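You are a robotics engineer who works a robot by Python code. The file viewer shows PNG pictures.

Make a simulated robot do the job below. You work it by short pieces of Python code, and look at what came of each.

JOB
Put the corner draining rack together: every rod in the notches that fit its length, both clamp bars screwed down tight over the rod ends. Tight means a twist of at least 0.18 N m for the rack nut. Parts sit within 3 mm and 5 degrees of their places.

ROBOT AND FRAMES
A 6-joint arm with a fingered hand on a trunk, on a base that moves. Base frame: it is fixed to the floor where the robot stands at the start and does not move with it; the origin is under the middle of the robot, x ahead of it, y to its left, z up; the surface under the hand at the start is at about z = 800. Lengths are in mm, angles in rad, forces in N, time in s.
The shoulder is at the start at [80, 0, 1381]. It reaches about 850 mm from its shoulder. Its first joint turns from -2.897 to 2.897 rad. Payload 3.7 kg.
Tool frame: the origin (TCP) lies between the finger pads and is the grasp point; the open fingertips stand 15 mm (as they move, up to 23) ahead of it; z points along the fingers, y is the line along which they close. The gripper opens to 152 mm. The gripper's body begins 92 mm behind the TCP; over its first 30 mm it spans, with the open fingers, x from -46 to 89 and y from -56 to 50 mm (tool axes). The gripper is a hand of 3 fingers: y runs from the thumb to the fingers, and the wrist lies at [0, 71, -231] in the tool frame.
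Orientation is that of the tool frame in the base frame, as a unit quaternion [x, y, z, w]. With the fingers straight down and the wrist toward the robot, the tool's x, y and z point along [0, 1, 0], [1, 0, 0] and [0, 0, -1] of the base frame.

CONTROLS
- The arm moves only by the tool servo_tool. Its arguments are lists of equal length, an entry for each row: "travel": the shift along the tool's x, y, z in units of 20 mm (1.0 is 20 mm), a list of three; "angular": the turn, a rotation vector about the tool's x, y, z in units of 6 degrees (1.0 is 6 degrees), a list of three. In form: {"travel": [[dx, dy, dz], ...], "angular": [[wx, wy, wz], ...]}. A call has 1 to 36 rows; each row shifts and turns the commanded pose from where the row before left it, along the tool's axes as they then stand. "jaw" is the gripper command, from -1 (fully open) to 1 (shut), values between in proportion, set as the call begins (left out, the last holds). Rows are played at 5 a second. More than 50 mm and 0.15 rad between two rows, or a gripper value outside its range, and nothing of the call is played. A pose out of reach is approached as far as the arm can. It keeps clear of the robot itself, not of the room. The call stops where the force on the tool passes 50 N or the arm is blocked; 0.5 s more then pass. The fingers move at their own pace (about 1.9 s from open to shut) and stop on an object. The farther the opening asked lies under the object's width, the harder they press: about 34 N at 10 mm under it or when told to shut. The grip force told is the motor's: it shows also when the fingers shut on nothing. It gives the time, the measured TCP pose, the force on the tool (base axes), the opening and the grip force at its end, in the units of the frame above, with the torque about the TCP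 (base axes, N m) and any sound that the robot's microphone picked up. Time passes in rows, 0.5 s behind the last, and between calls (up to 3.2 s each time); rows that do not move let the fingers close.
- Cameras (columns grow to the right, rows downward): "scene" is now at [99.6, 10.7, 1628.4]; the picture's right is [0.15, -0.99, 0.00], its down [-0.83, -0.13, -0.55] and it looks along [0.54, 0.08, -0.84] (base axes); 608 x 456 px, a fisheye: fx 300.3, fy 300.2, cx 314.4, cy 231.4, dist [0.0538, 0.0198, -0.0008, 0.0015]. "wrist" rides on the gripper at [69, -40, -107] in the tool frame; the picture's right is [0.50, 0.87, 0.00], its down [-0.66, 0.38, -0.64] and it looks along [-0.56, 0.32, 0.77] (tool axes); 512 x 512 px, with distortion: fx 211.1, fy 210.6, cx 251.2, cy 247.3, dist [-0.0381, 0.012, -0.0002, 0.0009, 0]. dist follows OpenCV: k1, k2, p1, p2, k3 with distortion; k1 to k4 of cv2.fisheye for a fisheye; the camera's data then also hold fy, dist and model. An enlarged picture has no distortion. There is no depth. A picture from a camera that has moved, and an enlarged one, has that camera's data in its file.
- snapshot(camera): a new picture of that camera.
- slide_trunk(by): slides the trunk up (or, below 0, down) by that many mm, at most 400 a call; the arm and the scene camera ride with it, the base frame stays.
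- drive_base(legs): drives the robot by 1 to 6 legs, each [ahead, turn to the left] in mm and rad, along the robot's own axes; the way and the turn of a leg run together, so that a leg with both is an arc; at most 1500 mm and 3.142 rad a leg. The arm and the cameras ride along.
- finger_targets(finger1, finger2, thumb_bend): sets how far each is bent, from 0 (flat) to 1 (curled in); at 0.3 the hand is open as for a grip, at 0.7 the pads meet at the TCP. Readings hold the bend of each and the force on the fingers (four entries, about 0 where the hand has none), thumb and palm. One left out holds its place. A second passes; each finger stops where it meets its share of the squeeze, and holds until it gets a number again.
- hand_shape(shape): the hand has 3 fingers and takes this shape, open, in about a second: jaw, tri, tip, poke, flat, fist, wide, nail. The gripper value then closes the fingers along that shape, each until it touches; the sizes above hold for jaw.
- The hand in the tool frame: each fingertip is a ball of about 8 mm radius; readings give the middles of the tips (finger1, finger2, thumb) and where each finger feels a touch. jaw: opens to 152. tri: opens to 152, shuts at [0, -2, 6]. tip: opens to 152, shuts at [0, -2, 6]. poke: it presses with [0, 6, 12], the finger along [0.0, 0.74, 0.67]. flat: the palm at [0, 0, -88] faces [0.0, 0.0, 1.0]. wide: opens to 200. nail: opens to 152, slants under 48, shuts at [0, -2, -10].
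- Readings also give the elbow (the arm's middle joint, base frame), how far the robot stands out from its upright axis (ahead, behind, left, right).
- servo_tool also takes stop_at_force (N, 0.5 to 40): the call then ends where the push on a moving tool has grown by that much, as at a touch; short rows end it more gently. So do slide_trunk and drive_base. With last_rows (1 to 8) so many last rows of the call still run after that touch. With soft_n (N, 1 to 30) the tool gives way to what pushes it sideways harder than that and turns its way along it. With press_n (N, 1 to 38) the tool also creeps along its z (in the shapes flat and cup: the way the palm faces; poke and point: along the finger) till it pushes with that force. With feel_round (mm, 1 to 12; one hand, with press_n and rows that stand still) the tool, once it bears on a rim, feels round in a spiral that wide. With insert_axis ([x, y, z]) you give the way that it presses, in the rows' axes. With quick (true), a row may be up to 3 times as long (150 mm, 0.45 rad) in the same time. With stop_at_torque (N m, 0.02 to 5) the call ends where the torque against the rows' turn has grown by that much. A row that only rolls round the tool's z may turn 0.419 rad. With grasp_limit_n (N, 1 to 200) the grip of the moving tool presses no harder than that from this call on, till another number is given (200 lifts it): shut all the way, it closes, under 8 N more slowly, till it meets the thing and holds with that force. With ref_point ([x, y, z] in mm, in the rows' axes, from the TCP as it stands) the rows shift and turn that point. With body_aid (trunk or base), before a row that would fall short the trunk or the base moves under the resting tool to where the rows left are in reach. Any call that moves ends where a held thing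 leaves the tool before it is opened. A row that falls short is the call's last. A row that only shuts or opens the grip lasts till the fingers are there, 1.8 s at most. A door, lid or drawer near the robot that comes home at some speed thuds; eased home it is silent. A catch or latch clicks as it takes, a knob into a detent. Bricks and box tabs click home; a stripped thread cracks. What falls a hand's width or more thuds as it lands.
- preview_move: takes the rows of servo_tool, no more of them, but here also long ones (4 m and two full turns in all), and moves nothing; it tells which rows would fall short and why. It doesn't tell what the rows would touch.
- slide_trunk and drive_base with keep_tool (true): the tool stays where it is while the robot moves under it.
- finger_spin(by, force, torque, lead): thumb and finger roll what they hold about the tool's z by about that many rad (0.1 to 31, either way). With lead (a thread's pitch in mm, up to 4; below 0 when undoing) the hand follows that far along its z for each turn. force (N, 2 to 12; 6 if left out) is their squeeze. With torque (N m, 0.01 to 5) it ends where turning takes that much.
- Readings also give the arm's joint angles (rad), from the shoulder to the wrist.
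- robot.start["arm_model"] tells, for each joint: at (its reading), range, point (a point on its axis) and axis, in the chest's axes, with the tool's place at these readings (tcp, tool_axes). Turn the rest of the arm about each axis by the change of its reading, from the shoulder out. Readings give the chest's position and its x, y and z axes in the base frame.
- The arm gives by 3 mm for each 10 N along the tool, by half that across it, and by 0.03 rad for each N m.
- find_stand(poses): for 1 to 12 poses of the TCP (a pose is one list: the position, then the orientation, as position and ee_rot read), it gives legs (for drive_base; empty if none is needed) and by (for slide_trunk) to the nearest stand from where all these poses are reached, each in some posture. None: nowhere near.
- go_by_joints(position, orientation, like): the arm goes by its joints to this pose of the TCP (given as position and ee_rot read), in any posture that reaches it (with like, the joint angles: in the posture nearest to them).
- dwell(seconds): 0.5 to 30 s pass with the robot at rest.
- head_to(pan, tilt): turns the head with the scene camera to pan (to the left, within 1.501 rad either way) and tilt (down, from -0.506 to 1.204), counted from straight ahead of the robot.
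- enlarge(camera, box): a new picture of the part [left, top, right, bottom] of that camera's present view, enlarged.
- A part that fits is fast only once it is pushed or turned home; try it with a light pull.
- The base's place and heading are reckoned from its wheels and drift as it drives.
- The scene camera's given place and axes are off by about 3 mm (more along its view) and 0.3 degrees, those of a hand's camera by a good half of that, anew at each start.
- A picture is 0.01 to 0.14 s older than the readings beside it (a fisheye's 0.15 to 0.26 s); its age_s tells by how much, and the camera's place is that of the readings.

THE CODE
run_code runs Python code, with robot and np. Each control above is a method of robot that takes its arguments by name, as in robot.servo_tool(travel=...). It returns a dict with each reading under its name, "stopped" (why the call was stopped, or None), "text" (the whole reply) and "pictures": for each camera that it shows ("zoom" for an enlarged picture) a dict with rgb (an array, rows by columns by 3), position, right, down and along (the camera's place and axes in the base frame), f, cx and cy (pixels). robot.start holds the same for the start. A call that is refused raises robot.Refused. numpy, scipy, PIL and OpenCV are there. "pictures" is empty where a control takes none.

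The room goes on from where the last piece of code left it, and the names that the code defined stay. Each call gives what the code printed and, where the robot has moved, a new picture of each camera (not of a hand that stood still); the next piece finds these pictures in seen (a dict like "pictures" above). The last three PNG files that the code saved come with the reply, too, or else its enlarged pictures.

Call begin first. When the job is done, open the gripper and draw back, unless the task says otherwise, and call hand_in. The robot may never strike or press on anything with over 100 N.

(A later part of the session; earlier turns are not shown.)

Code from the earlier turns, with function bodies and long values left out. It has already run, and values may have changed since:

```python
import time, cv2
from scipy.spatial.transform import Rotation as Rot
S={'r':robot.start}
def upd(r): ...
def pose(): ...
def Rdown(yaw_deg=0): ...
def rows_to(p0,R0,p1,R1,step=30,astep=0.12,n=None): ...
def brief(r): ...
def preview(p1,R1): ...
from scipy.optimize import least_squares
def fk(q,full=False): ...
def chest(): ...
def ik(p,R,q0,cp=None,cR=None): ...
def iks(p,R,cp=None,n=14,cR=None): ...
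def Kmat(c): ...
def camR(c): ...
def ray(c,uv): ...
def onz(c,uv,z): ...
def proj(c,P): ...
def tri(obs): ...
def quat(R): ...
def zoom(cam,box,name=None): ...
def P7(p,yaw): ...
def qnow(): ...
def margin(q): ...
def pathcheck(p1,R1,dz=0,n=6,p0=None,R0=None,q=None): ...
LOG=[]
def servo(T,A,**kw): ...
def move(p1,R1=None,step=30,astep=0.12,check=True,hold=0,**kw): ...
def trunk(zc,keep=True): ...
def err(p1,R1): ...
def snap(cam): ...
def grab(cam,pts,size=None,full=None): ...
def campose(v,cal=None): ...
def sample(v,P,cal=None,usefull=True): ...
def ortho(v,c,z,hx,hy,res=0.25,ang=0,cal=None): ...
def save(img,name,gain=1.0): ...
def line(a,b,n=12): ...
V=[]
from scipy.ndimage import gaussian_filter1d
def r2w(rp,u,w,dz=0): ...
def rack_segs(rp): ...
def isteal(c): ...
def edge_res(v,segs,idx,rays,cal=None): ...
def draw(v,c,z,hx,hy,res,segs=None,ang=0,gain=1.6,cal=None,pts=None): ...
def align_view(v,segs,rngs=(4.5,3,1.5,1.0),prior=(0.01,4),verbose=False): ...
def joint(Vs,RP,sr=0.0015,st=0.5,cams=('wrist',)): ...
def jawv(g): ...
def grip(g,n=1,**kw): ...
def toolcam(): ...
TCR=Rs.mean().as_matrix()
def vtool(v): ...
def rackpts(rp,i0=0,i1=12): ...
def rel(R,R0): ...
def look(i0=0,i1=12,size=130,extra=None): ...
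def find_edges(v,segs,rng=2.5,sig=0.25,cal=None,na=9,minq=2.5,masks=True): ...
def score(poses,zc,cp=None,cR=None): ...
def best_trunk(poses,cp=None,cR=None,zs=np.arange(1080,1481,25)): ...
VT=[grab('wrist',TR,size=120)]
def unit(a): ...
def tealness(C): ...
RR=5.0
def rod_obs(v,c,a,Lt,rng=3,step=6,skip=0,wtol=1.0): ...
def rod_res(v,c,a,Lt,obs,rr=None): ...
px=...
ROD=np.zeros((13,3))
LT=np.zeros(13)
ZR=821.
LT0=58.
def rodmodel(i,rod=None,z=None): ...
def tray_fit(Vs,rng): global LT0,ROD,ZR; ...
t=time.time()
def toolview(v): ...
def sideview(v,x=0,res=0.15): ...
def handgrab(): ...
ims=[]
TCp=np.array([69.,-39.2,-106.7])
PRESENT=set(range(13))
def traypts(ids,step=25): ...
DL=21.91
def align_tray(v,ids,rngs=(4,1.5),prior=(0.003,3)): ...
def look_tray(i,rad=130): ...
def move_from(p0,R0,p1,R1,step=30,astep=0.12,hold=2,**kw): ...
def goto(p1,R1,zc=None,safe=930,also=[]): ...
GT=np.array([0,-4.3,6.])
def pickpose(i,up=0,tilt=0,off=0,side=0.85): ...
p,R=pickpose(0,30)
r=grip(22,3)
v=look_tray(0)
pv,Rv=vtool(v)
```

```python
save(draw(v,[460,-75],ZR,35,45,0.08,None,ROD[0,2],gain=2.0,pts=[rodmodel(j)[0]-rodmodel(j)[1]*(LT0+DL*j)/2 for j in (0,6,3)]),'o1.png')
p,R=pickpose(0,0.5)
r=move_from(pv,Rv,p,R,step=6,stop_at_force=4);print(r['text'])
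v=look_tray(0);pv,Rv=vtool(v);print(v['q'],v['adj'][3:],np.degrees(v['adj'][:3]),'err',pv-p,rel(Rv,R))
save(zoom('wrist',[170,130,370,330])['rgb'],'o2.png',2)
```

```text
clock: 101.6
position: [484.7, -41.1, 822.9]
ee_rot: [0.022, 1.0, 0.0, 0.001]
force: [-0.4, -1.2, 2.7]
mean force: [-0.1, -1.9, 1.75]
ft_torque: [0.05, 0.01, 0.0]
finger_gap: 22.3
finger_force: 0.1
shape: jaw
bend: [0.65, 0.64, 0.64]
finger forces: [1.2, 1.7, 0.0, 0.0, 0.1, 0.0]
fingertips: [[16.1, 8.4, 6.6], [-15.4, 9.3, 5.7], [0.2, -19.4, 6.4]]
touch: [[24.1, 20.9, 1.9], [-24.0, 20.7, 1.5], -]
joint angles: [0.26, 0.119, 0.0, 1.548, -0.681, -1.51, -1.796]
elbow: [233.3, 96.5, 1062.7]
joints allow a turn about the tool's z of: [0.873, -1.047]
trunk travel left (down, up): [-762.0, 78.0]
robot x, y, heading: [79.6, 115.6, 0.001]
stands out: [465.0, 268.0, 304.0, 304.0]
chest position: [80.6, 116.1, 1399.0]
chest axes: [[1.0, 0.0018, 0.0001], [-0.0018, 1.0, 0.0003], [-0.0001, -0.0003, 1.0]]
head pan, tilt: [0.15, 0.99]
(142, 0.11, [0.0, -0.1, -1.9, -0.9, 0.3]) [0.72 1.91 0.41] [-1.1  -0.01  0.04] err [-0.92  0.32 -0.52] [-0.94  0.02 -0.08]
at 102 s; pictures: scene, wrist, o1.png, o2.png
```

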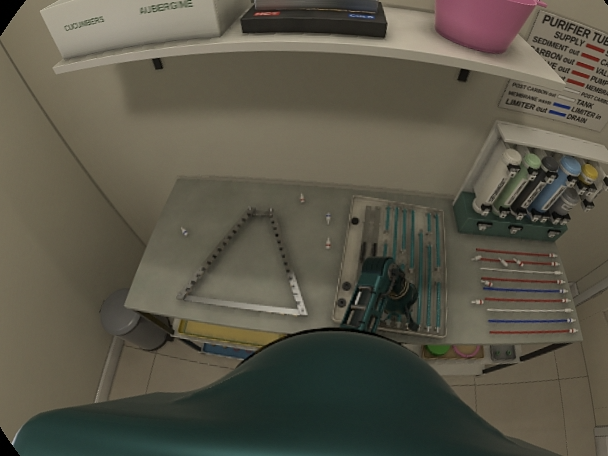

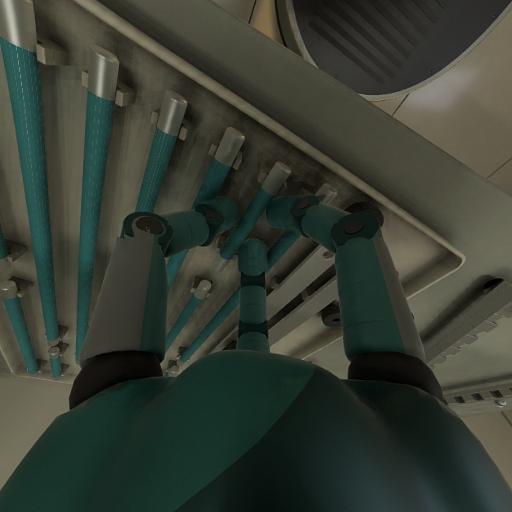

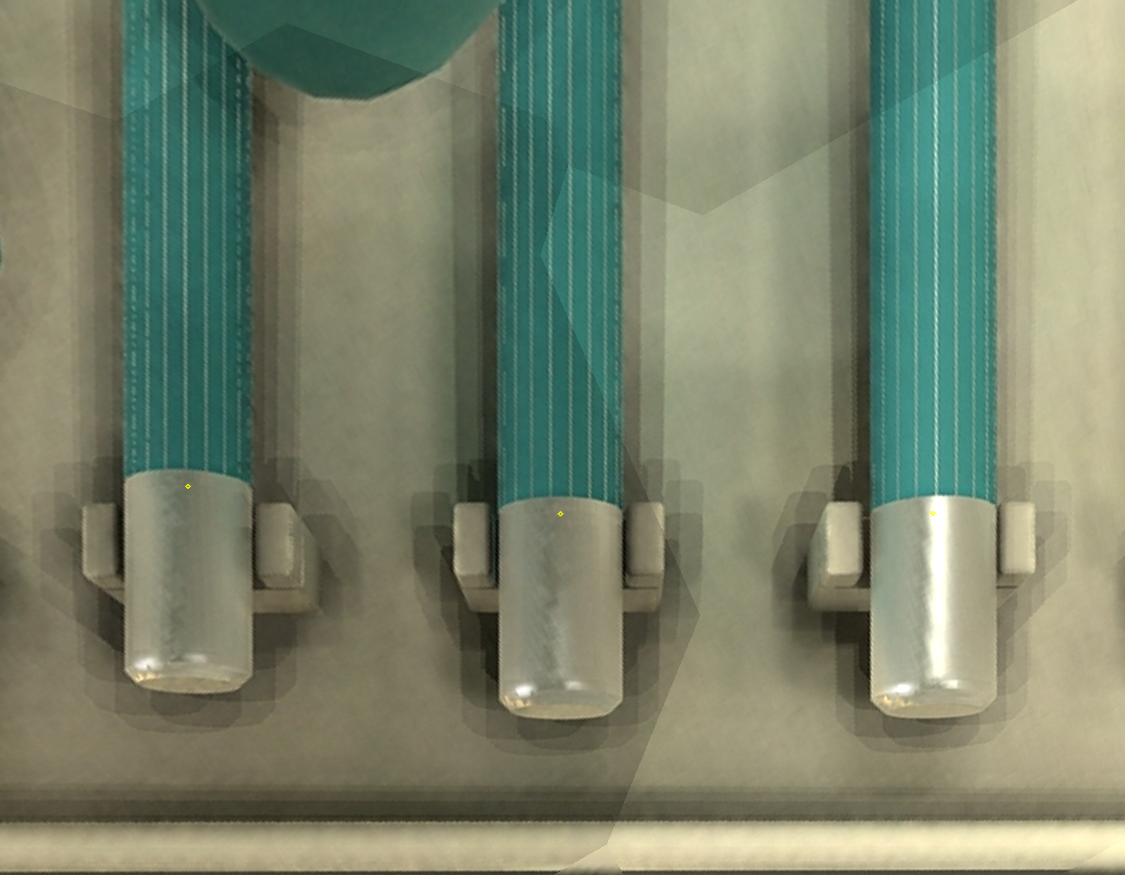

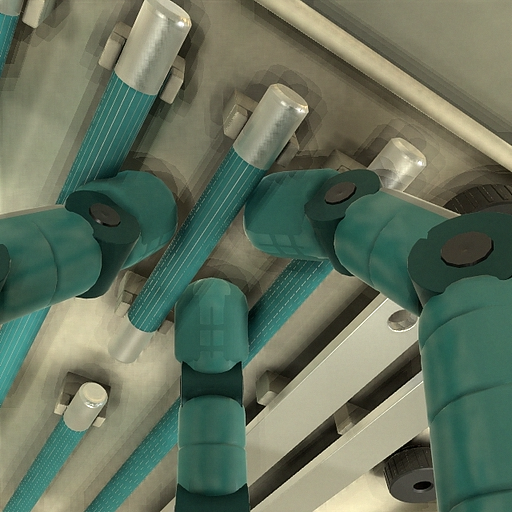

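```python
def soft(e,c=2.): return np.sign(e)*np.sqrt(c*np.log1p(e*e/c))
def align_tray(v,ids,rngs=(4,1.5),prior=(0.003,3)):
    v.setdefault('adj',np.zeros(6))
    for rg in rngs:
        ro={i:rod_obs(v,*rodmodel(i),LT0+DL*i,rg,step=8,wtol=.6) for i in ids};ro={i:o for i,o in ro.items() if len(o[0])}
        def res():
            E=[rod_res(v,*rodmodel(i),LT0+DL*i,o,4.9) for i,o in ro.items()]
            return np.concatenate([e[0] for e in E]),np.concatenate([e[1] for e in E])
        def f(x):
            v['adj']=x;e1,e2=res();return np.r_[soft(e1/.25,rg*2)*.6,soft(e2/.2,rg*4),x[:3]/prior[0],x[3:]/prior[1]]
        o=least_squares(f,v['adj'].copy(),x_scale=[.002]*3+[1]*3);v['adj']=o.x
    v['ro']=ro;e1,e2=res();v['q']=(len(e1),round(float(np.median(np.abs(e1))),2),e2.round(1).tolist());return v
v['adj']=np.zeros(6);align_tray(v,[0,9,6,3,11,12,10]);print(v['q'],v['adj'][3:],np.degrees(v['adj'][:3]))
for i,o in v['ro'].items():
    e1,e2=rod_res(v,*rodmodel(i),LT0+DL*i,o,4.9);print(i,np.c_[o[0][::2,4],(e1[::2]+e1[1::2])/2].T,e2)
r=servo([[0,-.8/20,0],[0,0,0]],[[0,0,0]]*2)
r=servo([[0,0,0]]*6,[[0,0,0]]*6,jaw=1,grasp_limit_n=10);print(r['text'])
save(zoom('wrist',[170,130,370,330])['rgb'],'o2.png',2)
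```

```text
(110, 0.11, [-0.3, 0.1, 0.0, -0.1]) [ 0.45 -0.34  0.08] [-0.15 -0.26  0.07]
9 [[-96.45 -88.45 -16.45  -8.45  -0.45   7.55  15.55  31.55]
 [  0.32   0.24   0.44   0.42   0.39   0.46   0.45   0.49]] [-0.25]
6 [[-87.59 -79.59]
 [ -0.16  -0.18]] [0.07]
3 [[-54.72 -46.72 -38.72 -30.72 -22.72 -14.72]
 [ -0.13  -0.07  -0.09  -0.12  -0.14  -0.26]] [0.05]
11 [[-142.36 -134.36 -126.36 -118.36 -110.36 -102.36  -86.36  -78.36  -70.36]
 [  -0.21   -0.21   -0.22   -0.22   -0.17   -0.18   -0.12   -0.13   -0.1 ]] [-0.05]
12 [[-153.32 -145.32 -137.32 -129.32 -121.32 -113.32 -105.32  -97.32  -89.32  -81.32  -73.32  -65.32  -57.32  -49.32  -41.32  -33.32  -25.32  -17.32   -9.32
    -1.32    6.68   14.68   22.68   30.68   38.68   46.68   54.68   62.68   70.68   78.68]
 [   0.07    0.12    0.13    0.13    0.13    0.12    0.1     0.12    0.11   -0.05    0.08   -0.03    0.03   -0.02   -0.     -0.12   -0.05   -0.06   -0.03
     0.      0.      0.03    0.01    0.03   -0.04    0.      0.     -0.06   -0.11   -0.04]] []
clock: 104.2
position: [484.7, -41.3, 822.6]
ee_rot: [0.022, 1.0, 0.0, 0.001]
force: [-0.5, -0.6, -1.0]
mean force: [0.01, -0.15, 0.07]
ft_torque: [0.01, -0.01, -0.01]
finger_gap: 5.8
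finger_force: 0.1
shape: jaw
bend: [0.7, 0.7, 0.66]
finger forces: [0.1, 0.0, 0.0, 0.0, 0.1, 0.0]
fingertips: [[5.7, 3.2, 6.1], [-6.7, 4.2, 6.7], [0.6, -11.5, 5.2]]
joint angles: [0.262, 0.119, 0.0, 1.546, -0.681, -1.508, -1.796]
elbow: [233.3, 96.5, 1062.7]
joints allow a turn about the tool's z of: [0.873, -1.047]
trunk travel left (down, up): [-762.0, 78.0]
robot x, y, heading: [79.6, 115.6, 0.001]
stands out: [458.0, 268.0, 304.0, 304.0]
chest position: [80.8, 116.6, 1399.0]
chest axes: [[1.0, 0.0019, 0.0], [-0.0019, 1.0, 0.0], [0.0, 0.0, 1.0]]
head pan, tilt: [0.15, 0.99]
at 104 s; pictures: scene, wrist, o2.png
```

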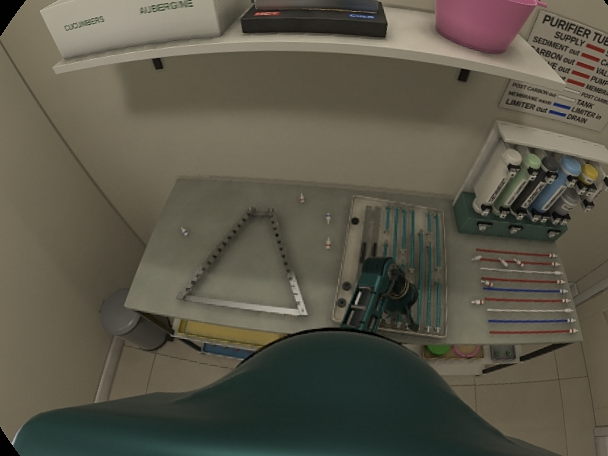

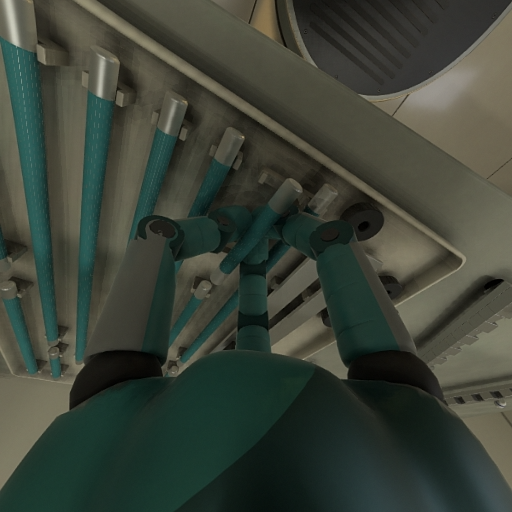

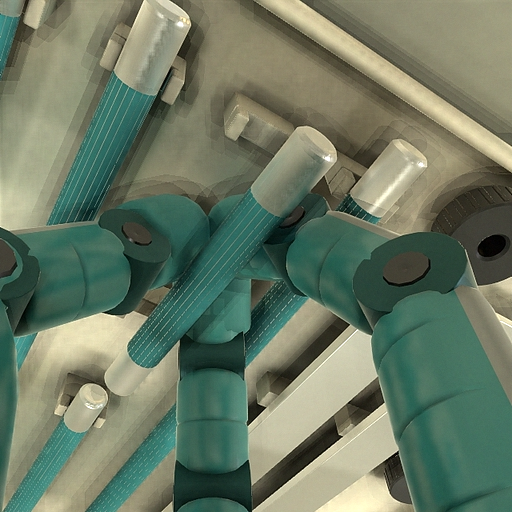

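```python
def fb(r): return f"gap={r['finger_gap']} ff={r['finger_force']} F={r.get('mean force',r['force'])} fingers={r['finger forces']} tips={r['fingertips']} touch={r.get('touch')}"
ims=[]
for g in (10,14,18,22):
    r=grip(g,2);print(g,fb(r));ims.append(zoom('wrist',[190,150,330,290])['rgb'])
save(np.vstack([np.hstack(ims[:2]),np.hstack(ims[2:])]),'o1.png',2)
```

```text
10 gap=9.6 ff=0.0 F=[0.07, -0.16, -0.05] fingers=[0.0, 0.1, 0.0, 0.0, 0.1, 0.0] tips=[[11.0, 6.6, 5.6], [-11.8, 6.8, 6.8], [-0.8, -14.5, 6.6]] touch=None
14 gap=13.2 ff=0.1 F=[0.07, -0.18, -0.44] fingers=[0.1, 0.1, 0.1, 0.1, 0.1, 0.1] tips=[[13.3, 7.9, 6.2], [-13.5, 7.8, 7.1], [0.3, -15.0, 6.1]] touch=None
18 gap=16.7 ff=0.1 F=[0.2, -0.03, -0.11] fingers=[0.0, 0.0, 0.0, 0.1, 0.1, 0.0] tips=[[15.0, 8.7, 6.2], [-14.4, 7.8, 7.2], [0.2, -16.8, 5.1]] touch=None
22 gap=20.6 ff=0.0 F=[-0.05, -0.18, 0.37] fingers=[0.5, 0.3, 0.1, 0.0, 0.1, 0.1] tips=[[15.5, 9.3, 6.3], [-16.0, 9.1, 7.0], [-0.3, -19.3, 5.7]] touch=[[24.0, 20.6, 2.0], None, None]
at 107 s; pictures: scene, wrist, o1.png
```

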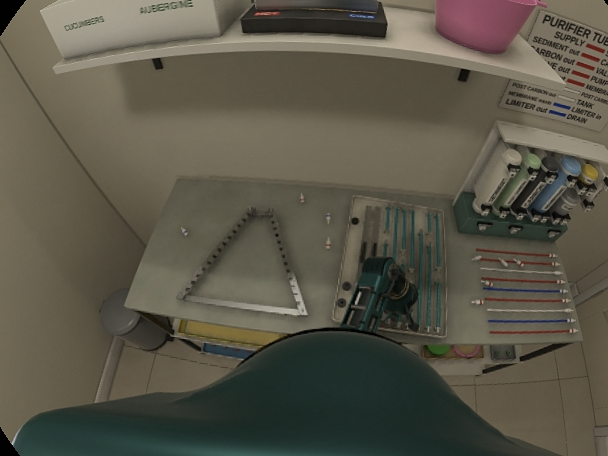

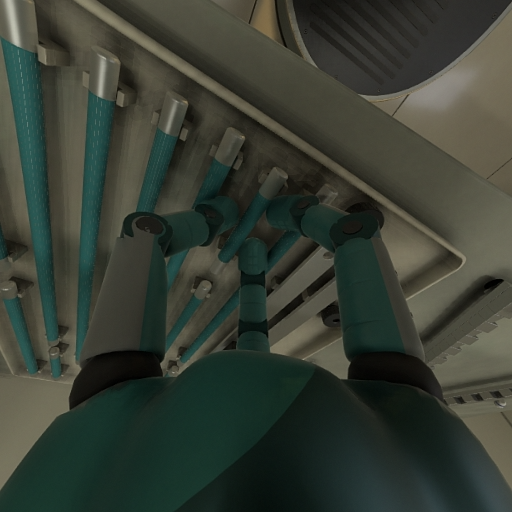

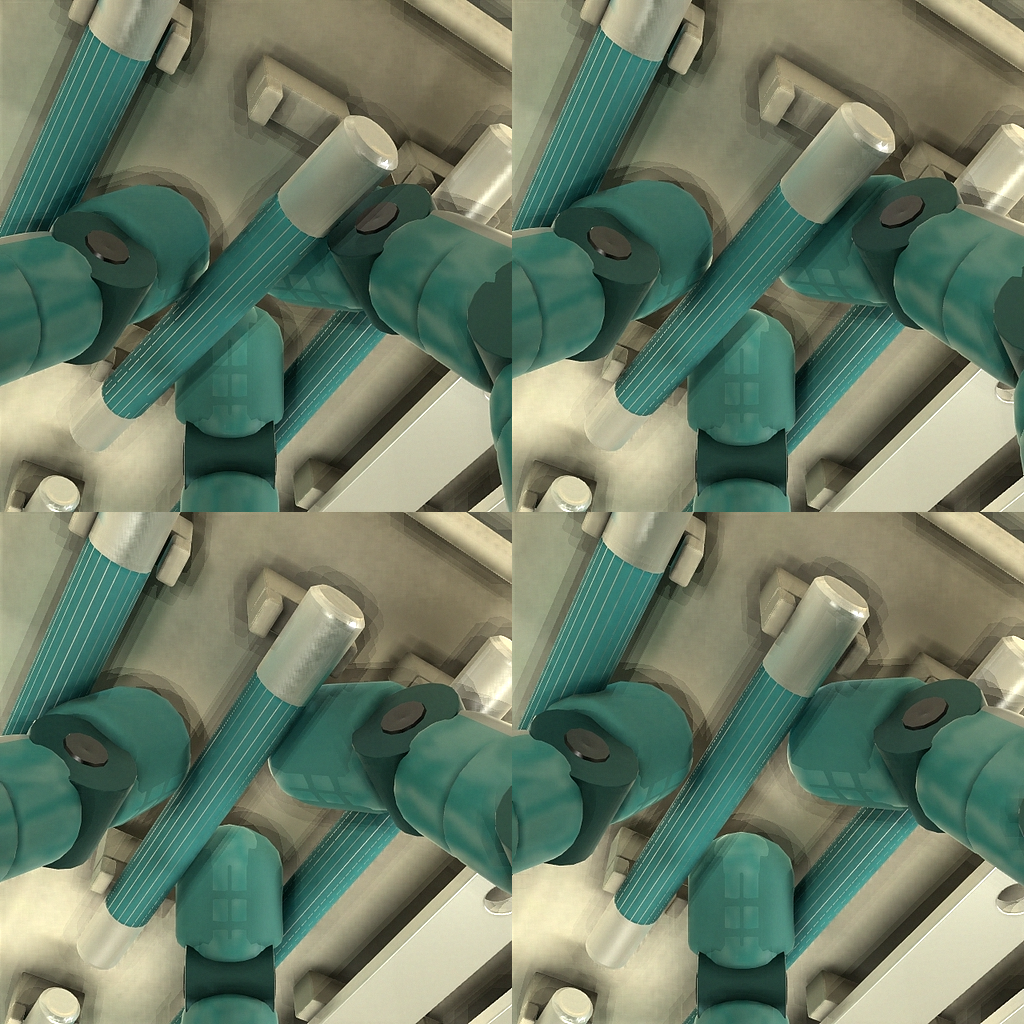

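```python
r=servo([[0,0,-3/20],[0,0,0],[0,0,0]],[[0,0,0]]*3);print(brief(r))
v=look_tray(0);pv,Rv=vtool(v);print(v['q'],v['adj'][3:],np.degrees(v['adj'][:3]),'rod centre in tool',Rv.T@(rodmodel(0)[0]-pv))
ims=[]
for g in (17,13.5):
    r=grip(g,4,grasp_limit_n=200);print(g,fb(r));ims.append(zoom('wrist',[190,150,330,290])['rgb'])
save(np.hstack(ims),'o1.png',2)
```

```text
t=108.2 pos=[485.4, -41.7, 827.0] q=[0.022, 1.0, 0.0, 0.0] F=[0.0, -0.7, -0.2] T=[0.04, 0.01, 0.01] gap=21.7 ff=0.1 stop=None
(108, 0.13, [0.1, 0.1, -0.4, -0.1]) [ 0.4   0.01 -0.41] [-0.1 -0.3 -0. ] rod centre in tool [-0.83 -5.14  9.03]
17 gap=16.5 ff=3.4 F=[0.11, 0.13, 1.03] fingers=[1.7, 3.2, 0.0, 0.0, 3.8, 0.1] tips=[[8.1, 4.8, 3.5], [-7.2, 4.2, 3.0], [-0.4, -17.5, 6.3]] touch=[[6.7, 0.0, 6.8], [-6.9, -1.0, 6.4], [-0.1, -10.3, 6.6]]
13.5 gap=15.0 ff=7.6 F=[-0.12, -0.05, 2.82] fingers=[6.7, 7.1, 0.0, 0.0, 9.1, 0.1] tips=[[7.8, 4.0, 2.6], [-7.2, 4.2, 3.0], [0.2, -15.9, 5.7]] touch=[[4.6, -0.8, 6.7], [-5.0, -0.6, 5.8], [-0.1, -9.6, 6.9]]
at 111 s; pictures: scene, wrist, o1.png
```

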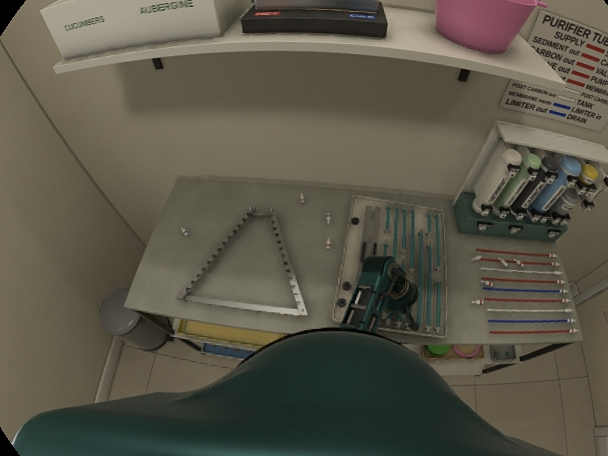

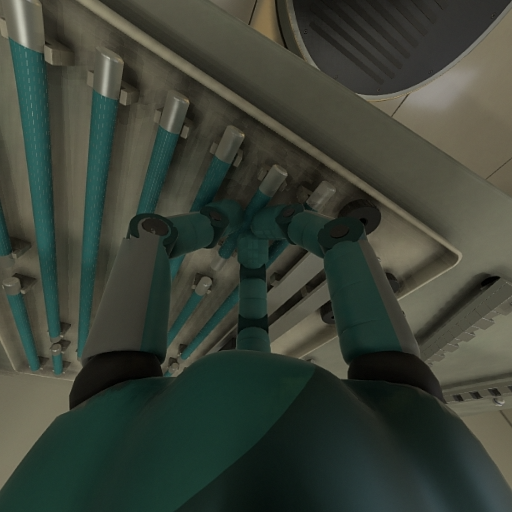

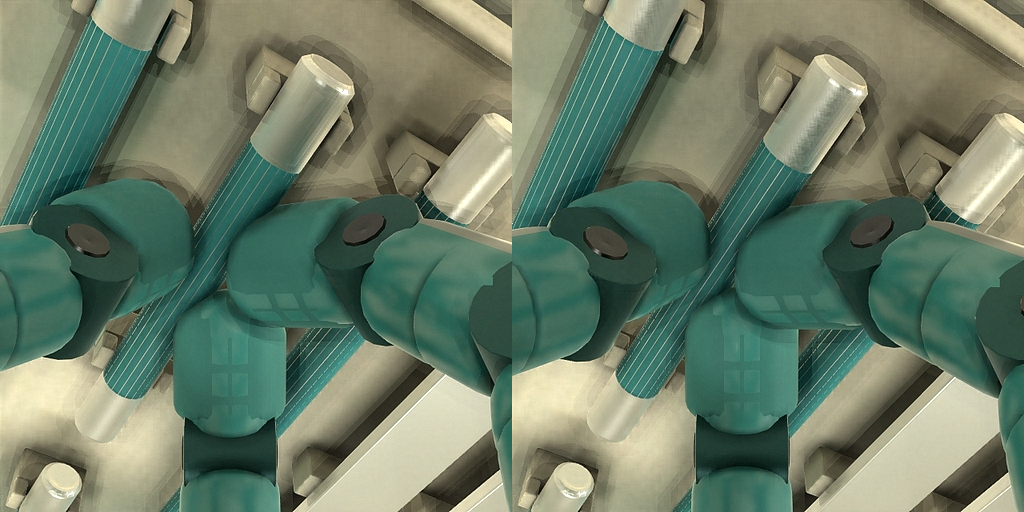

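```python
ims=[]
for k in range(2):
    r=servo([[0,0,-1/20]]*4+[[0,0,0]]*2,[[0,0,0]]*6);print(r['stopped'],r['position'],fb(r));ims.append(zoom('wrist',[190,150,330,290])['rgb'])
save(np.hstack(ims),'o1.png',2)
```

```text
None [486.4, -40.8, 829.7] gap=14.9 ff=4.8 F=[-0.02, -0.08, -0.16] fingers=[3.0, 3.2, 0.1, 0.1, 4.4, 0.0] tips=[[7.7, 3.9, 2.3], [-7.2, 4.2, 3.0], [0.2, -15.9, 5.7]] touch=[[6.8, -0.4, 7.3], [-6.4, -0.7, 7.5], [0.5, -10.4, 7.4]]
stopped in row 5: the held thing left the tool; the commanded pose is now the measured one [485.6, -41.8, 834.8] gap=13.3 ff=0.1 F=[-0.2, 0.6, 0.8] fingers=[0.0, 0.1, 0.0, 0.0, 0.0, 0.0] tips=[[12.8, 7.1, 5.9], [-12.9, 8.2, 6.5], [0.2, -15.9, 5.7]] touch=None
at 114 s; pictures: scene, wrist, o1.png
```

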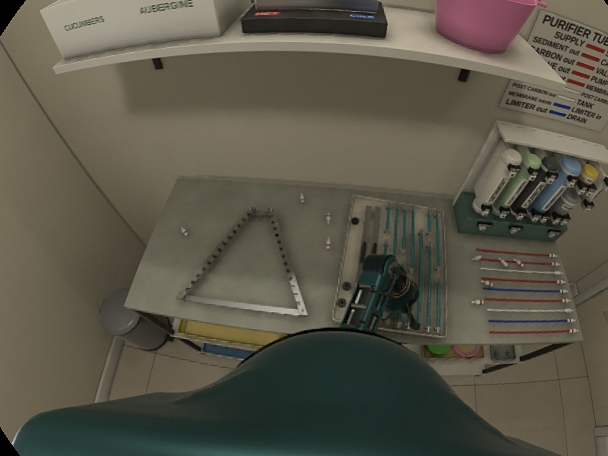

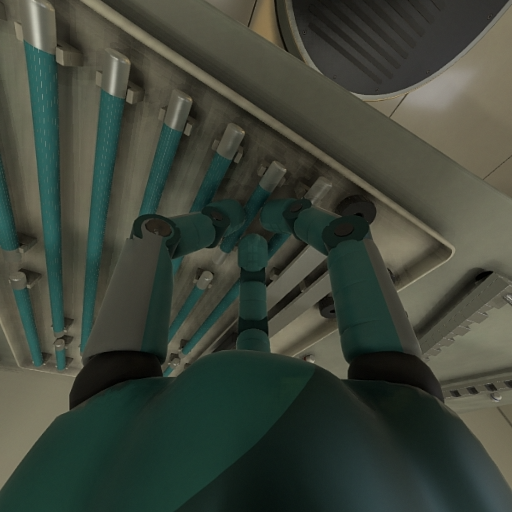

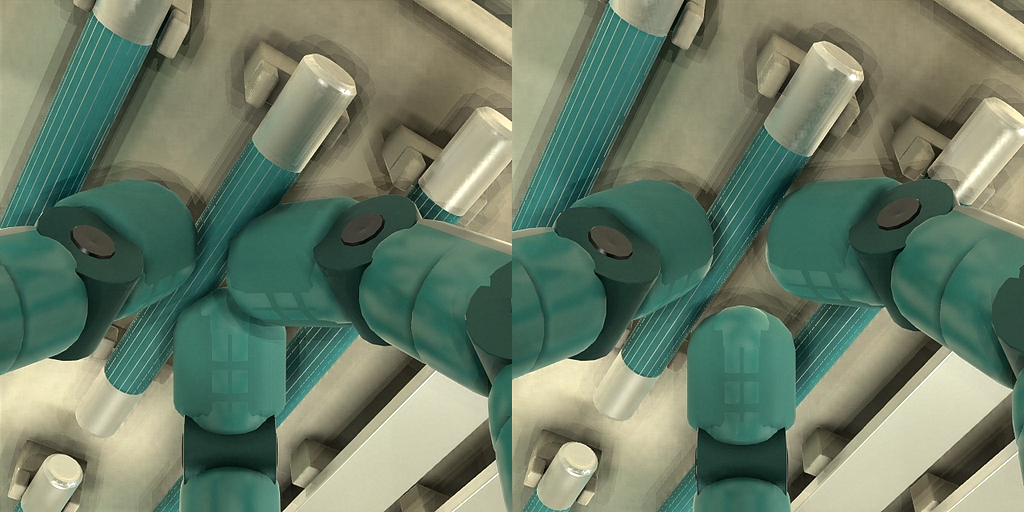

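```python
def bend(r_): return float(0.7-(r_-8)/190)
def ft(**kw):
    r=upd(robot.finger_targets(**kw));LOG.append(brief(r));return r
r=servo([[0,0,-5/20],[0,0,0]],[[0,0,0]]*2,grasp_limit_n=10)
r=ft(finger1=bend(9),finger2=bend(9),thumb_bend=bend(21));print(fb(r),r['bend'])
def refit_rod(v,i,rng=3):
    """update rod i's place on the tray from an aligned view"""
    for rg in (rng,1.5):
        o=rod_obs(v,*rodmodel(i),LT0+DL*i,rg,step=3,wtol=.6)
        if len(o[0])==0: return None
        x0=ROD[i].copy()
        def f(x):
            rod=ROD.copy();rod[i]=x;e1,e2=rod_res(v,*rodmodel(i,rod),LT0+DL*i,o,4.9)
            return np.r_[soft(e1/.25,6)*.5,soft(e2/.15,50),(x-x0)/[3,1,.003]]
        ROD[i]=least_squares(f,x0,x_scale=[1,1,.005]).x
    return len(o[0]),len(o[1])
def look_tray(i,rad=130):
    c,a=rodmodel(i);ids=[j for j in PRESENT if abs(ROD[j,1]-ROD[i,1])<125 and j!=i]
    pts=traypts(ids+[i]);pts=np.r_[pts[np.linalg.norm(pts-c,axis=1)<rad],traypts([i])]
    return align_tray(grab('wrist',pts,size=150),ids)
v=look_tray(0);print(v['q'],ROD[0],refit_rod(v,0),ROD[0]);pv,Rv=vtool(v);print('rod centre in tool',Rv.T@(rodmodel(0)[0]-pv))
save(zoom('wrist',[190,150,330,290])['rgb'],'o1.png',2)
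```

```text
gap=13.2 ff=0.1 F=[-0.12, -0.35, -0.19] fingers=[0.0, 0.0, 0.0, 0.0, 0.0, 0.1] tips=[[9.2, 4.6, 5.8], [-9.4, 6.1, 6.0], [0.3, -21.1, 6.4]] touch=None [0.69, 0.69, 0.63]
(138, 0.06, [0.0, 0.0, 0.0, -0.2, 0.1]) [489.23 -45.79  -0.05] (2, 1) [489.23 -45.79  -0.05]
rod centre in tool [-3.86 -4.72 22.15]
at 116 s; pictures: scene, wrist, o1.png
```

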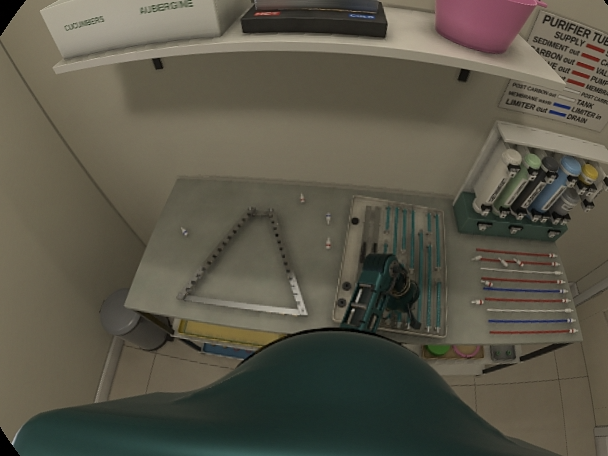

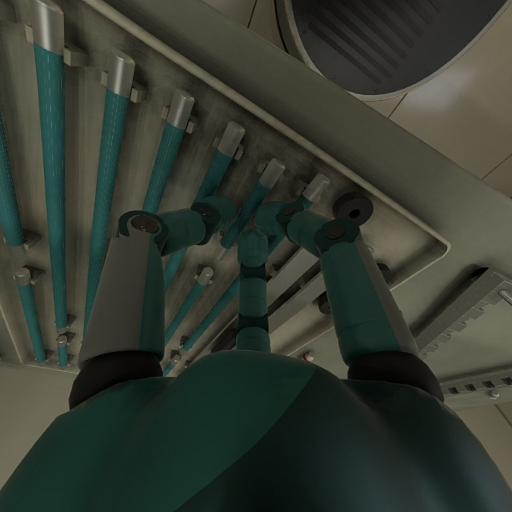

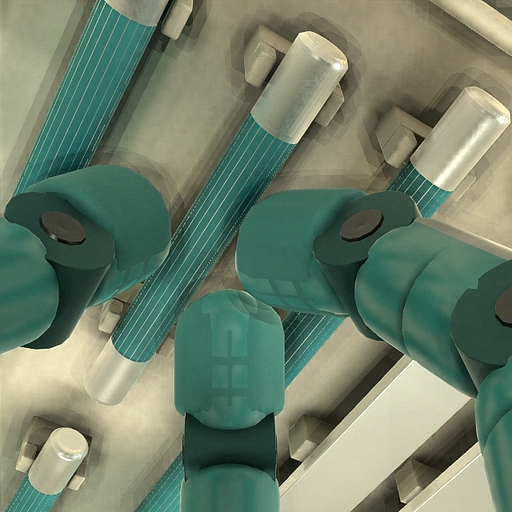

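```python
GT=np.array([0,-7.3,6.7])
p,R=pickpose(0,12,side=0);r=move_from(pv,Rv,p,R,hold=1)
r=move_from(p,R,p-[0,0,12],R,step=4,stop_at_force=4);print(r['position'],fb(r))
v=look_tray(0);pv,Rv=vtool(v);print(v['q'],'rod centre in tool',Rv.T@(rodmodel(0)[0]-pv))
ims=[zoom('wrist',[190,150,330,290])['rgb']]
r=ft(thumb_bend=0.70);print(fb(r),r['bend'])
ims.append(zoom('wrist',[190,150,330,290])['rgb'])
save(np.hstack(ims),'o1.png',2)
```

```text
[489.3, -38.2, 823.8] gap=13.2 ff=0.1 F=[-0.21, 0.08, -0.12] fingers=[0.0, 0.0, 0.1, 0.1, 0.0, 0.0] tips=[[9.2, 4.6, 5.8], [-9.4, 6.1, 6.0], [0.3, -21.1, 6.4]] touch=None
(124, 0.09, [0.0, 0.0, -0.4, -0.1, 0.1]) rod centre in tool [ 0.38 -7.59  6.34]
gap=7.7 ff=6.4 F=[0.14, -1.59, 0.04] fingers=[1.6, 1.6, 0.0, 0.0, 8.6, 0.0] tips=[[10.2, 5.7, 7.0], [-9.9, 5.4, 7.3], [0.5, -15.2, 8.4]] touch=[[10.8, -0.6, 4.0], [-9.4, -1.6, 4.4], [-0.3, -10.2, 5.3]] [0.68, 0.68, 0.69]
at 119 s; pictures: scene, wrist, o1.png
```

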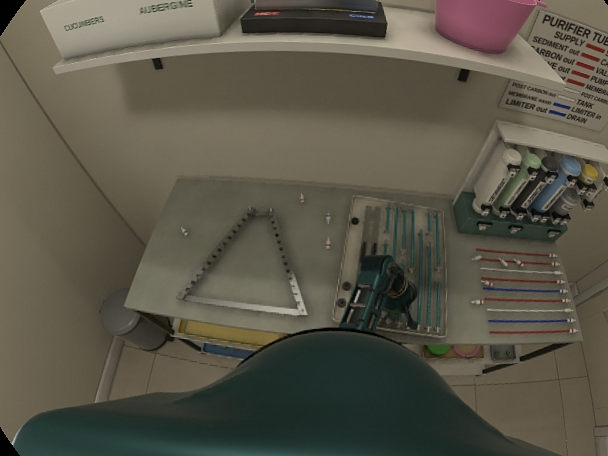

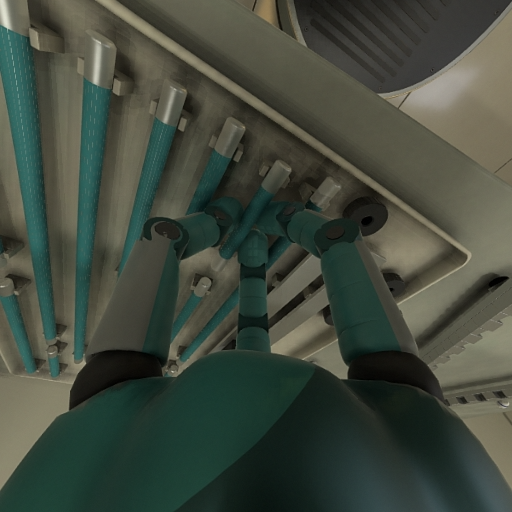

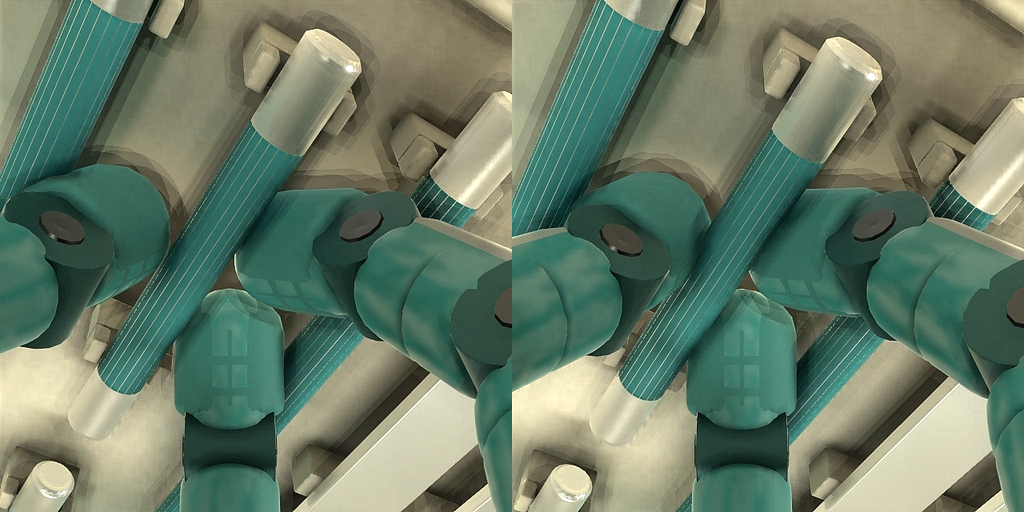

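```python
ims=[]
r=servo([[0,0,-1/20]]*3+[[0,0,0]]*2,[[0,0,0]]*5);print(r['stopped'],r['position'],fb(r));ims.append(zoom('wrist',[190,150,330,290])['rgb'])
r=servo([[0,0,-1/20]]*4+[[0,0,0]]*2,[[0,0,0]]*6);print(r['stopped'],r['position'],fb(r));ims.append(zoom('wrist',[190,150,330,290])['rgb'])
r=upd(robot.dwell(seconds=8));print(r['stopped'],r['position'],fb(r));ims.append(zoom('wrist',[190,150,330,290])['rgb'])
save(np.hstack(ims),'o1.png',2)
```

```text
stopped in row 2: the held thing left the tool; the commanded pose is now the measured one [488.9, -39.2, 824.4] gap=1.1 ff=0.0 F=[-0.2, 0.4, 0.0] fingers=[0.1, 0.1, 0.1, 0.0, 0.1, 0.1] tips=[[9.2, 5.3, 5.4], [-8.5, 5.2, 6.1], [-0.1, -8.6, 5.8]] touch=None
None [489.9, -37.5, 827.0] gap=1.3 ff=0.1 F=[-0.17, -0.1, 0.3] fingers=[0.0, 0.1, 0.0, 0.0, 0.0, 0.0] tips=[[9.2, 5.3, 5.4], [-9.3, 4.7, 7.0], [-0.1, -8.6, 5.8]] touch=None
None [489.9, -37.5, 826.9] gap=1.3 ff=0.0 F=[0.04, -0.08, -0.19] fingers=[0.0, 0.1, 0.0, 0.0, 0.0, 0.1] tips=[[9.2, 5.3, 5.4], [-9.3, 4.7, 7.0], [-0.1, -8.6, 5.8]] touch=None
at 129 s; pictures: scene, wrist, o1.png
```

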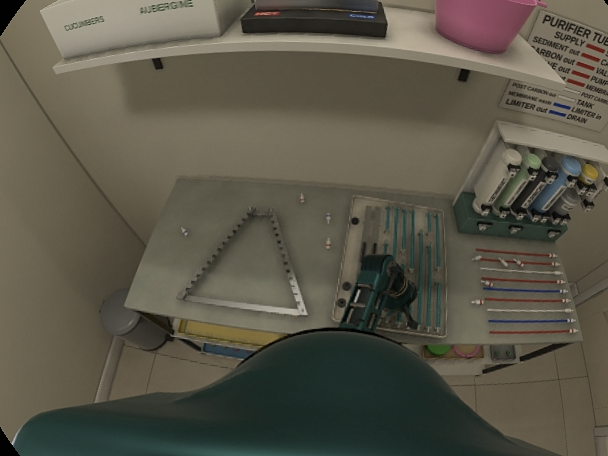

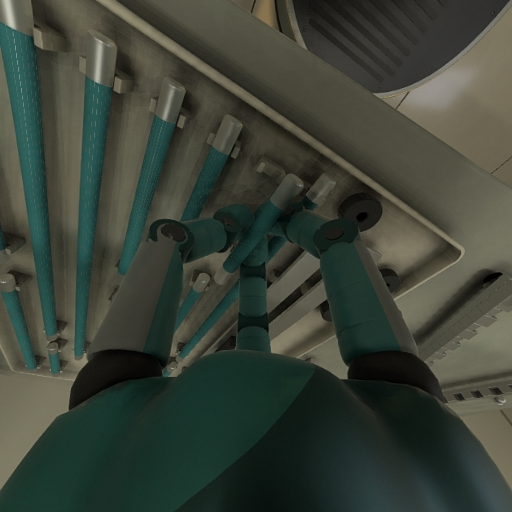

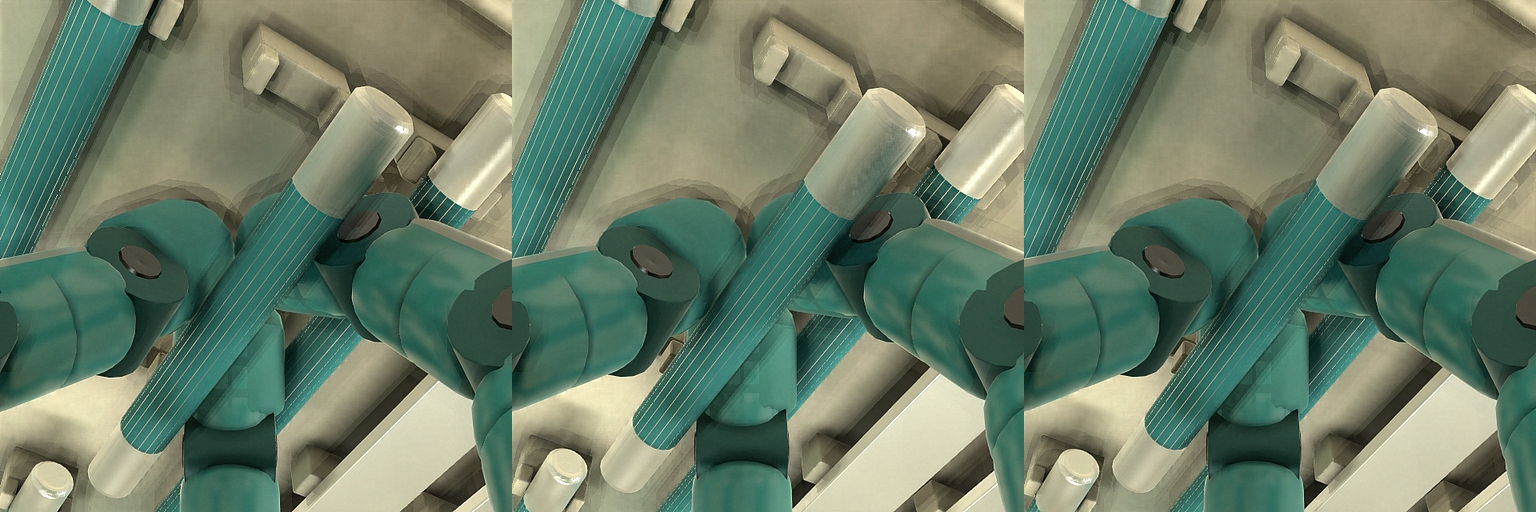

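```python
def rod_obs2(v,c,a,Lt,rng=3,step=2,skip=0,ends_on=True):
    p,R=campose(v);a=unit(a);c=np.array(c,float)
    ts=np.arange(-Lt/2+2+rng*.5,Lt/2-1.9-rng*.5,step);ts=ts[np.abs(ts)>=skip]
    n=unit(np.cross(a,c-p));f=unit(np.cross(a,n));f*=np.sign(f@(p-c))
    s=np.arange(-RR-rng-2.5,RR+rng+2.5,0.1);al=np.linspace(-1,1,3)*min(step/3,1.5)
    P=c+(ts[:,None,None,None]+al[None,:,None,None])*a+s[None,None,:,None]*n
    C=sample(v,P,usefull=False);good=C.sum(-1).min((1,2))>0;C=C.mean(1);T=gaussian_filter1d(tealness(C),1.2,axis=1)
    sil=[];offs=[]
    for k,t in enumerate(ts):
        if not good[k]: continue
        m=T[k]>0.17
        for sg in (-1,1):
            tr=np.where((m[:-1]&~m[1:]) if sg==1 else (~m[:-1]&m[1:]))[0]
            tr=[i for i in tr if abs(s[i]-sg*RR)<=rng and 14<i<len(s)-15 and m[np.arange(i-sg*3,i-sg*14,-sg)].all() and not m[np.arange(i+sg*4,i+sg*13,sg)].any()]
            if not tr: continue
            i=min(tr,key=lambda i:abs(s[i]-sg*RR));w=np.arange(i-7,i+8);ci=C[k,i-sg*7];co=C[k,i+sg*7];d=ci-co
            fr=np.clip((C[k,w]-co)@d/(d@d+1e-6),0,1)
            e=s[w[-1]]+.05-fr.sum()*.1 if sg==-1 else s[w[0]]-.05+fr.sum()*.1
            X=(c+t*a+e*n-p)@R;sil.append(np.r_[X/X[2],sg,t]);offs.append((t,e-sg*RR,sg))
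    ends=[]
    for sg in ((-1,1) if ends_on else ()):
        u=np.arange(-rng*2-3,rng*2+3,0.1);ws=np.linspace(-.6,.6,5)
        P=c+(sg*(Lt/2+u))[:,None,None]*a+f*(RR-.05)+ws[None,:,None]*n
        C=sample(v,P,usefull=False)
        if C.sum(-1).min()<=0: continue
        C=C.mean(1);m=gaussian_filter1d(tealness(C),1.2)>0.17
        tr=[i for i in np.where(m[:-1]&~m[1:])[0] if 20<i<len(u)-21 and m[i-20:i-4].all() and not m[i+5:i+20].any()]
        if not tr: continue
        i=min(tr,key=lambda i:abs(u[i]));w=np.arange(i-12,i+13);ci=C[i-16:i-10].mean(0);co=C[i+10:i+16].mean(0);d=ci-co
        fr=np.clip((C[w]-co)@d/(d@d+1e-6),0,1);ue=u[w[0]]-.05+fr.sum()*.1
        X=(c+sg*(Lt/2+ue)*a+f*(RR-.05)-p)@R;ends.append(np.r_[X/X[2],sg,ue])
    return np.array(sil).reshape(-1,5),np.array(ends).reshape(-1,5),np.array(offs)
def rodpose(x,p0,R0):
    return p0+R0@x[:3],R0@unit([1,x[3],x[4]])
def fit_rod(views,i,x0,p0,R0,sd=(3,2,4,.02,.02),rngs=(5,2.5,1.2,.8),skip=16,xp=None):
    """rod i near frame p0,R0 (axis along the frame's x): x = centre(3), dy/dx, dz/dx"""
    x=np.array(x0,float);xp=x.copy() if xp is None else np.array(xp,float);Lt=LT0+DL*i
    for rg in rngs:
        ob=[rod_obs2(v,*rodpose(x,p0,R0),Lt,rg,step=max(1.2,Lt/70),skip=skip,ends_on=rg<4) for v in views]
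        def res(x): return [rod_res(v,*rodpose(x,p0,R0),Lt,o,4.89) for v,o in zip(views,ob)]
        def f(x):
            out=[(x-xp)/np.array(sd)]
            for v,(e1,e2) in zip(views,res(x)):
                k=1 if v['cam']=='wrist' else 1.6
                out+=[soft(e1/(.12*k*max(1,rg)),2)*min(1,np.sqrt(12/max(1,len(e1)))),soft(e2/(.08*k*max(1,rg)),8)]
            return np.concatenate(out)
        o=least_squares(f,x,x_scale=[1,1,1,.01,.01]);x=o.x
    sdv=np.sqrt(np.diag(np.linalg.inv(o.jac.T@o.jac)))
    info=[(v['cam'][0],len(e1),int((np.abs(e1)<.25).sum()),[(int(s),round(float(e),2)) for s,e in zip(ob_[1][:,3],e2)]) for v,ob_,(e1,e2) in zip(views,ob,res(x))]
    return x,sdv,info
def rodline(i,c,a,n=None):
    L=LT0+DL*i+32;return c+np.linspace(-L/2,L/2,n or int(L/20)+2)[:,None]*a
def overlay(v,i,c,a,half=None,res=0.2,gain=2.0,segs=None,w=30):
    """picture of the rod seen by v, resampled on the plane through its axis that faces the camera"""
    p,R=campose(v);n=unit(np.cross(a,c-p));f=unit(np.cross(a,n));f*=np.sign(f@(p-c));Lt=LT0+DL*i
    if half is None: half=Lt/2+35
    t=np.arange(-half,half,res);s=np.arange(-w,w,res);P=c+t[None,:,None]*a+s[:,None,None]*n
    im=np.clip(sample(v,P)*gain,0,255).astype(np.uint8).copy()
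    def px(Q):
        Q=p+(Q-p)*((c-p)@f)/((Q-p)@f);return int(((Q-c)@a+half)/res*16),int(((Q-c)@n+w)/res*16)
    for sg in (-1,1):
        cv2.line(im,px(c-a*(Lt/2+16)+sg*n*4.9),px(c+a*(Lt/2+16)+sg*n*4.9),(255,255,0),1,cv2.LINE_AA,4)
        for e in (Lt/2,Lt/2+15.8):
            th=np.linspace(-np.pi/2,np.pi/2,9);Q=[px(c+sg*e*a+4.9*(np.sin(h)*n+np.cos(h)*f)) for h in th]
            for q0,q1 in zip(Q,Q[1:]): cv2.line(im,q0,q1,(255,255,0),1,cv2.LINE_AA,4)
    if segs is not None:
        for q0,q1 in segs:
            if np.abs(np.array(px(q0))).max()<1e5: cv2.line(im,px(q0),px(q1),(255,0,0),1,cv2.LINE_AA,4)
    return im
def inhand(i,x0,**kw):
    p,R=pose();c,a=rodpose(np.array(x0,float),p,R)
    v=toolview(grab('wrist',rodline(i,c,a),size=140))
    x,sd,info=fit_rod([v],i,x0,np.zeros(3),np.eye(3),**kw);return x,sd,info,v
ims=[];x=np.array([0,-3,-10,0,0.])
for rt in (None,12,14,15.5):
    if rt: r=ft(thumb_bend=bend(rt));x[2]+=3.5
    x,sd,info,v=inhand(0,x);print(rt,x[:3],np.degrees(x[3:]),sd[:3],info,fb(S['r']))
    ims.append(overlay(v,0,*rodpose(x,np.zeros(3),np.eye(3)),res=.12,w=16))
save(np.vstack(ims),'o1.png')
```

```text
None [ 0.22 -2.58 -5.15] [-2.23 -0.25] [0.7  0.36 1.07] [('w', 9, 8, [(-1, 0.01), (1, -0.01)])] gap=1.3 ff=0.0 F=[0.04, -0.08, -0.19] fingers=[0.0, 0.1, 0.0, 0.0, 0.0, 0.1] tips=[[9.2, 5.3, 5.4], [-9.3, 4.7, 7.0], [-0.1, -8.6, 5.8]] touch=None
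12 [-0.54 -3.9  -0.05] [-0.36 -0.73] [0.77 0.39 1.21] [('w', 13, 13, [(-1, -0.0), (1, 0.0)])] gap=6.0 ff=0.0 F=[-0.01, 0.01, 0.02] fingers=[0.1, 0.1, 0.1, 0.0, 0.2, 0.0] tips=[[9.2, 5.3, 5.4], [-9.3, 4.7, 7.0], [0.2, -14.7, 6.0]] touch=None
14 [-1.03 -4.6   2.21] [-0.29 -0.75] [0.77 0.38 1.22] [('w', 14, 14, [(-1, 0.0), (1, -0.0)])] gap=7.6 ff=0.2 F=[0.0, -0.1, -0.27] fingers=[0.1, 0.2, 0.0, 0.0, 0.0, 0.1] tips=[[9.2, 5.3, 5.4], [-9.3, 4.7, 7.0], [0.3, -16.2, 5.6]] touch=None
15.5 [-1.13 -4.54  2.37] [-0.21 -0.59] [0.76 0.38 1.22] [('w', 14, 14, [(-1, -0.0), (1, 0.0)])] gap=7.6 ff=0.0 F=[-0.11, -0.23, -0.54] fingers=[0.0, 0.1, 0.1, 0.0, 0.1, 0.1] tips=[[9.2, 5.3, 5.4], [-9.3, 4.7, 7.0], [0.3, -16.2, 5.6]] touch=None
at 132 s; pictures: scene, wrist, o1.png
```

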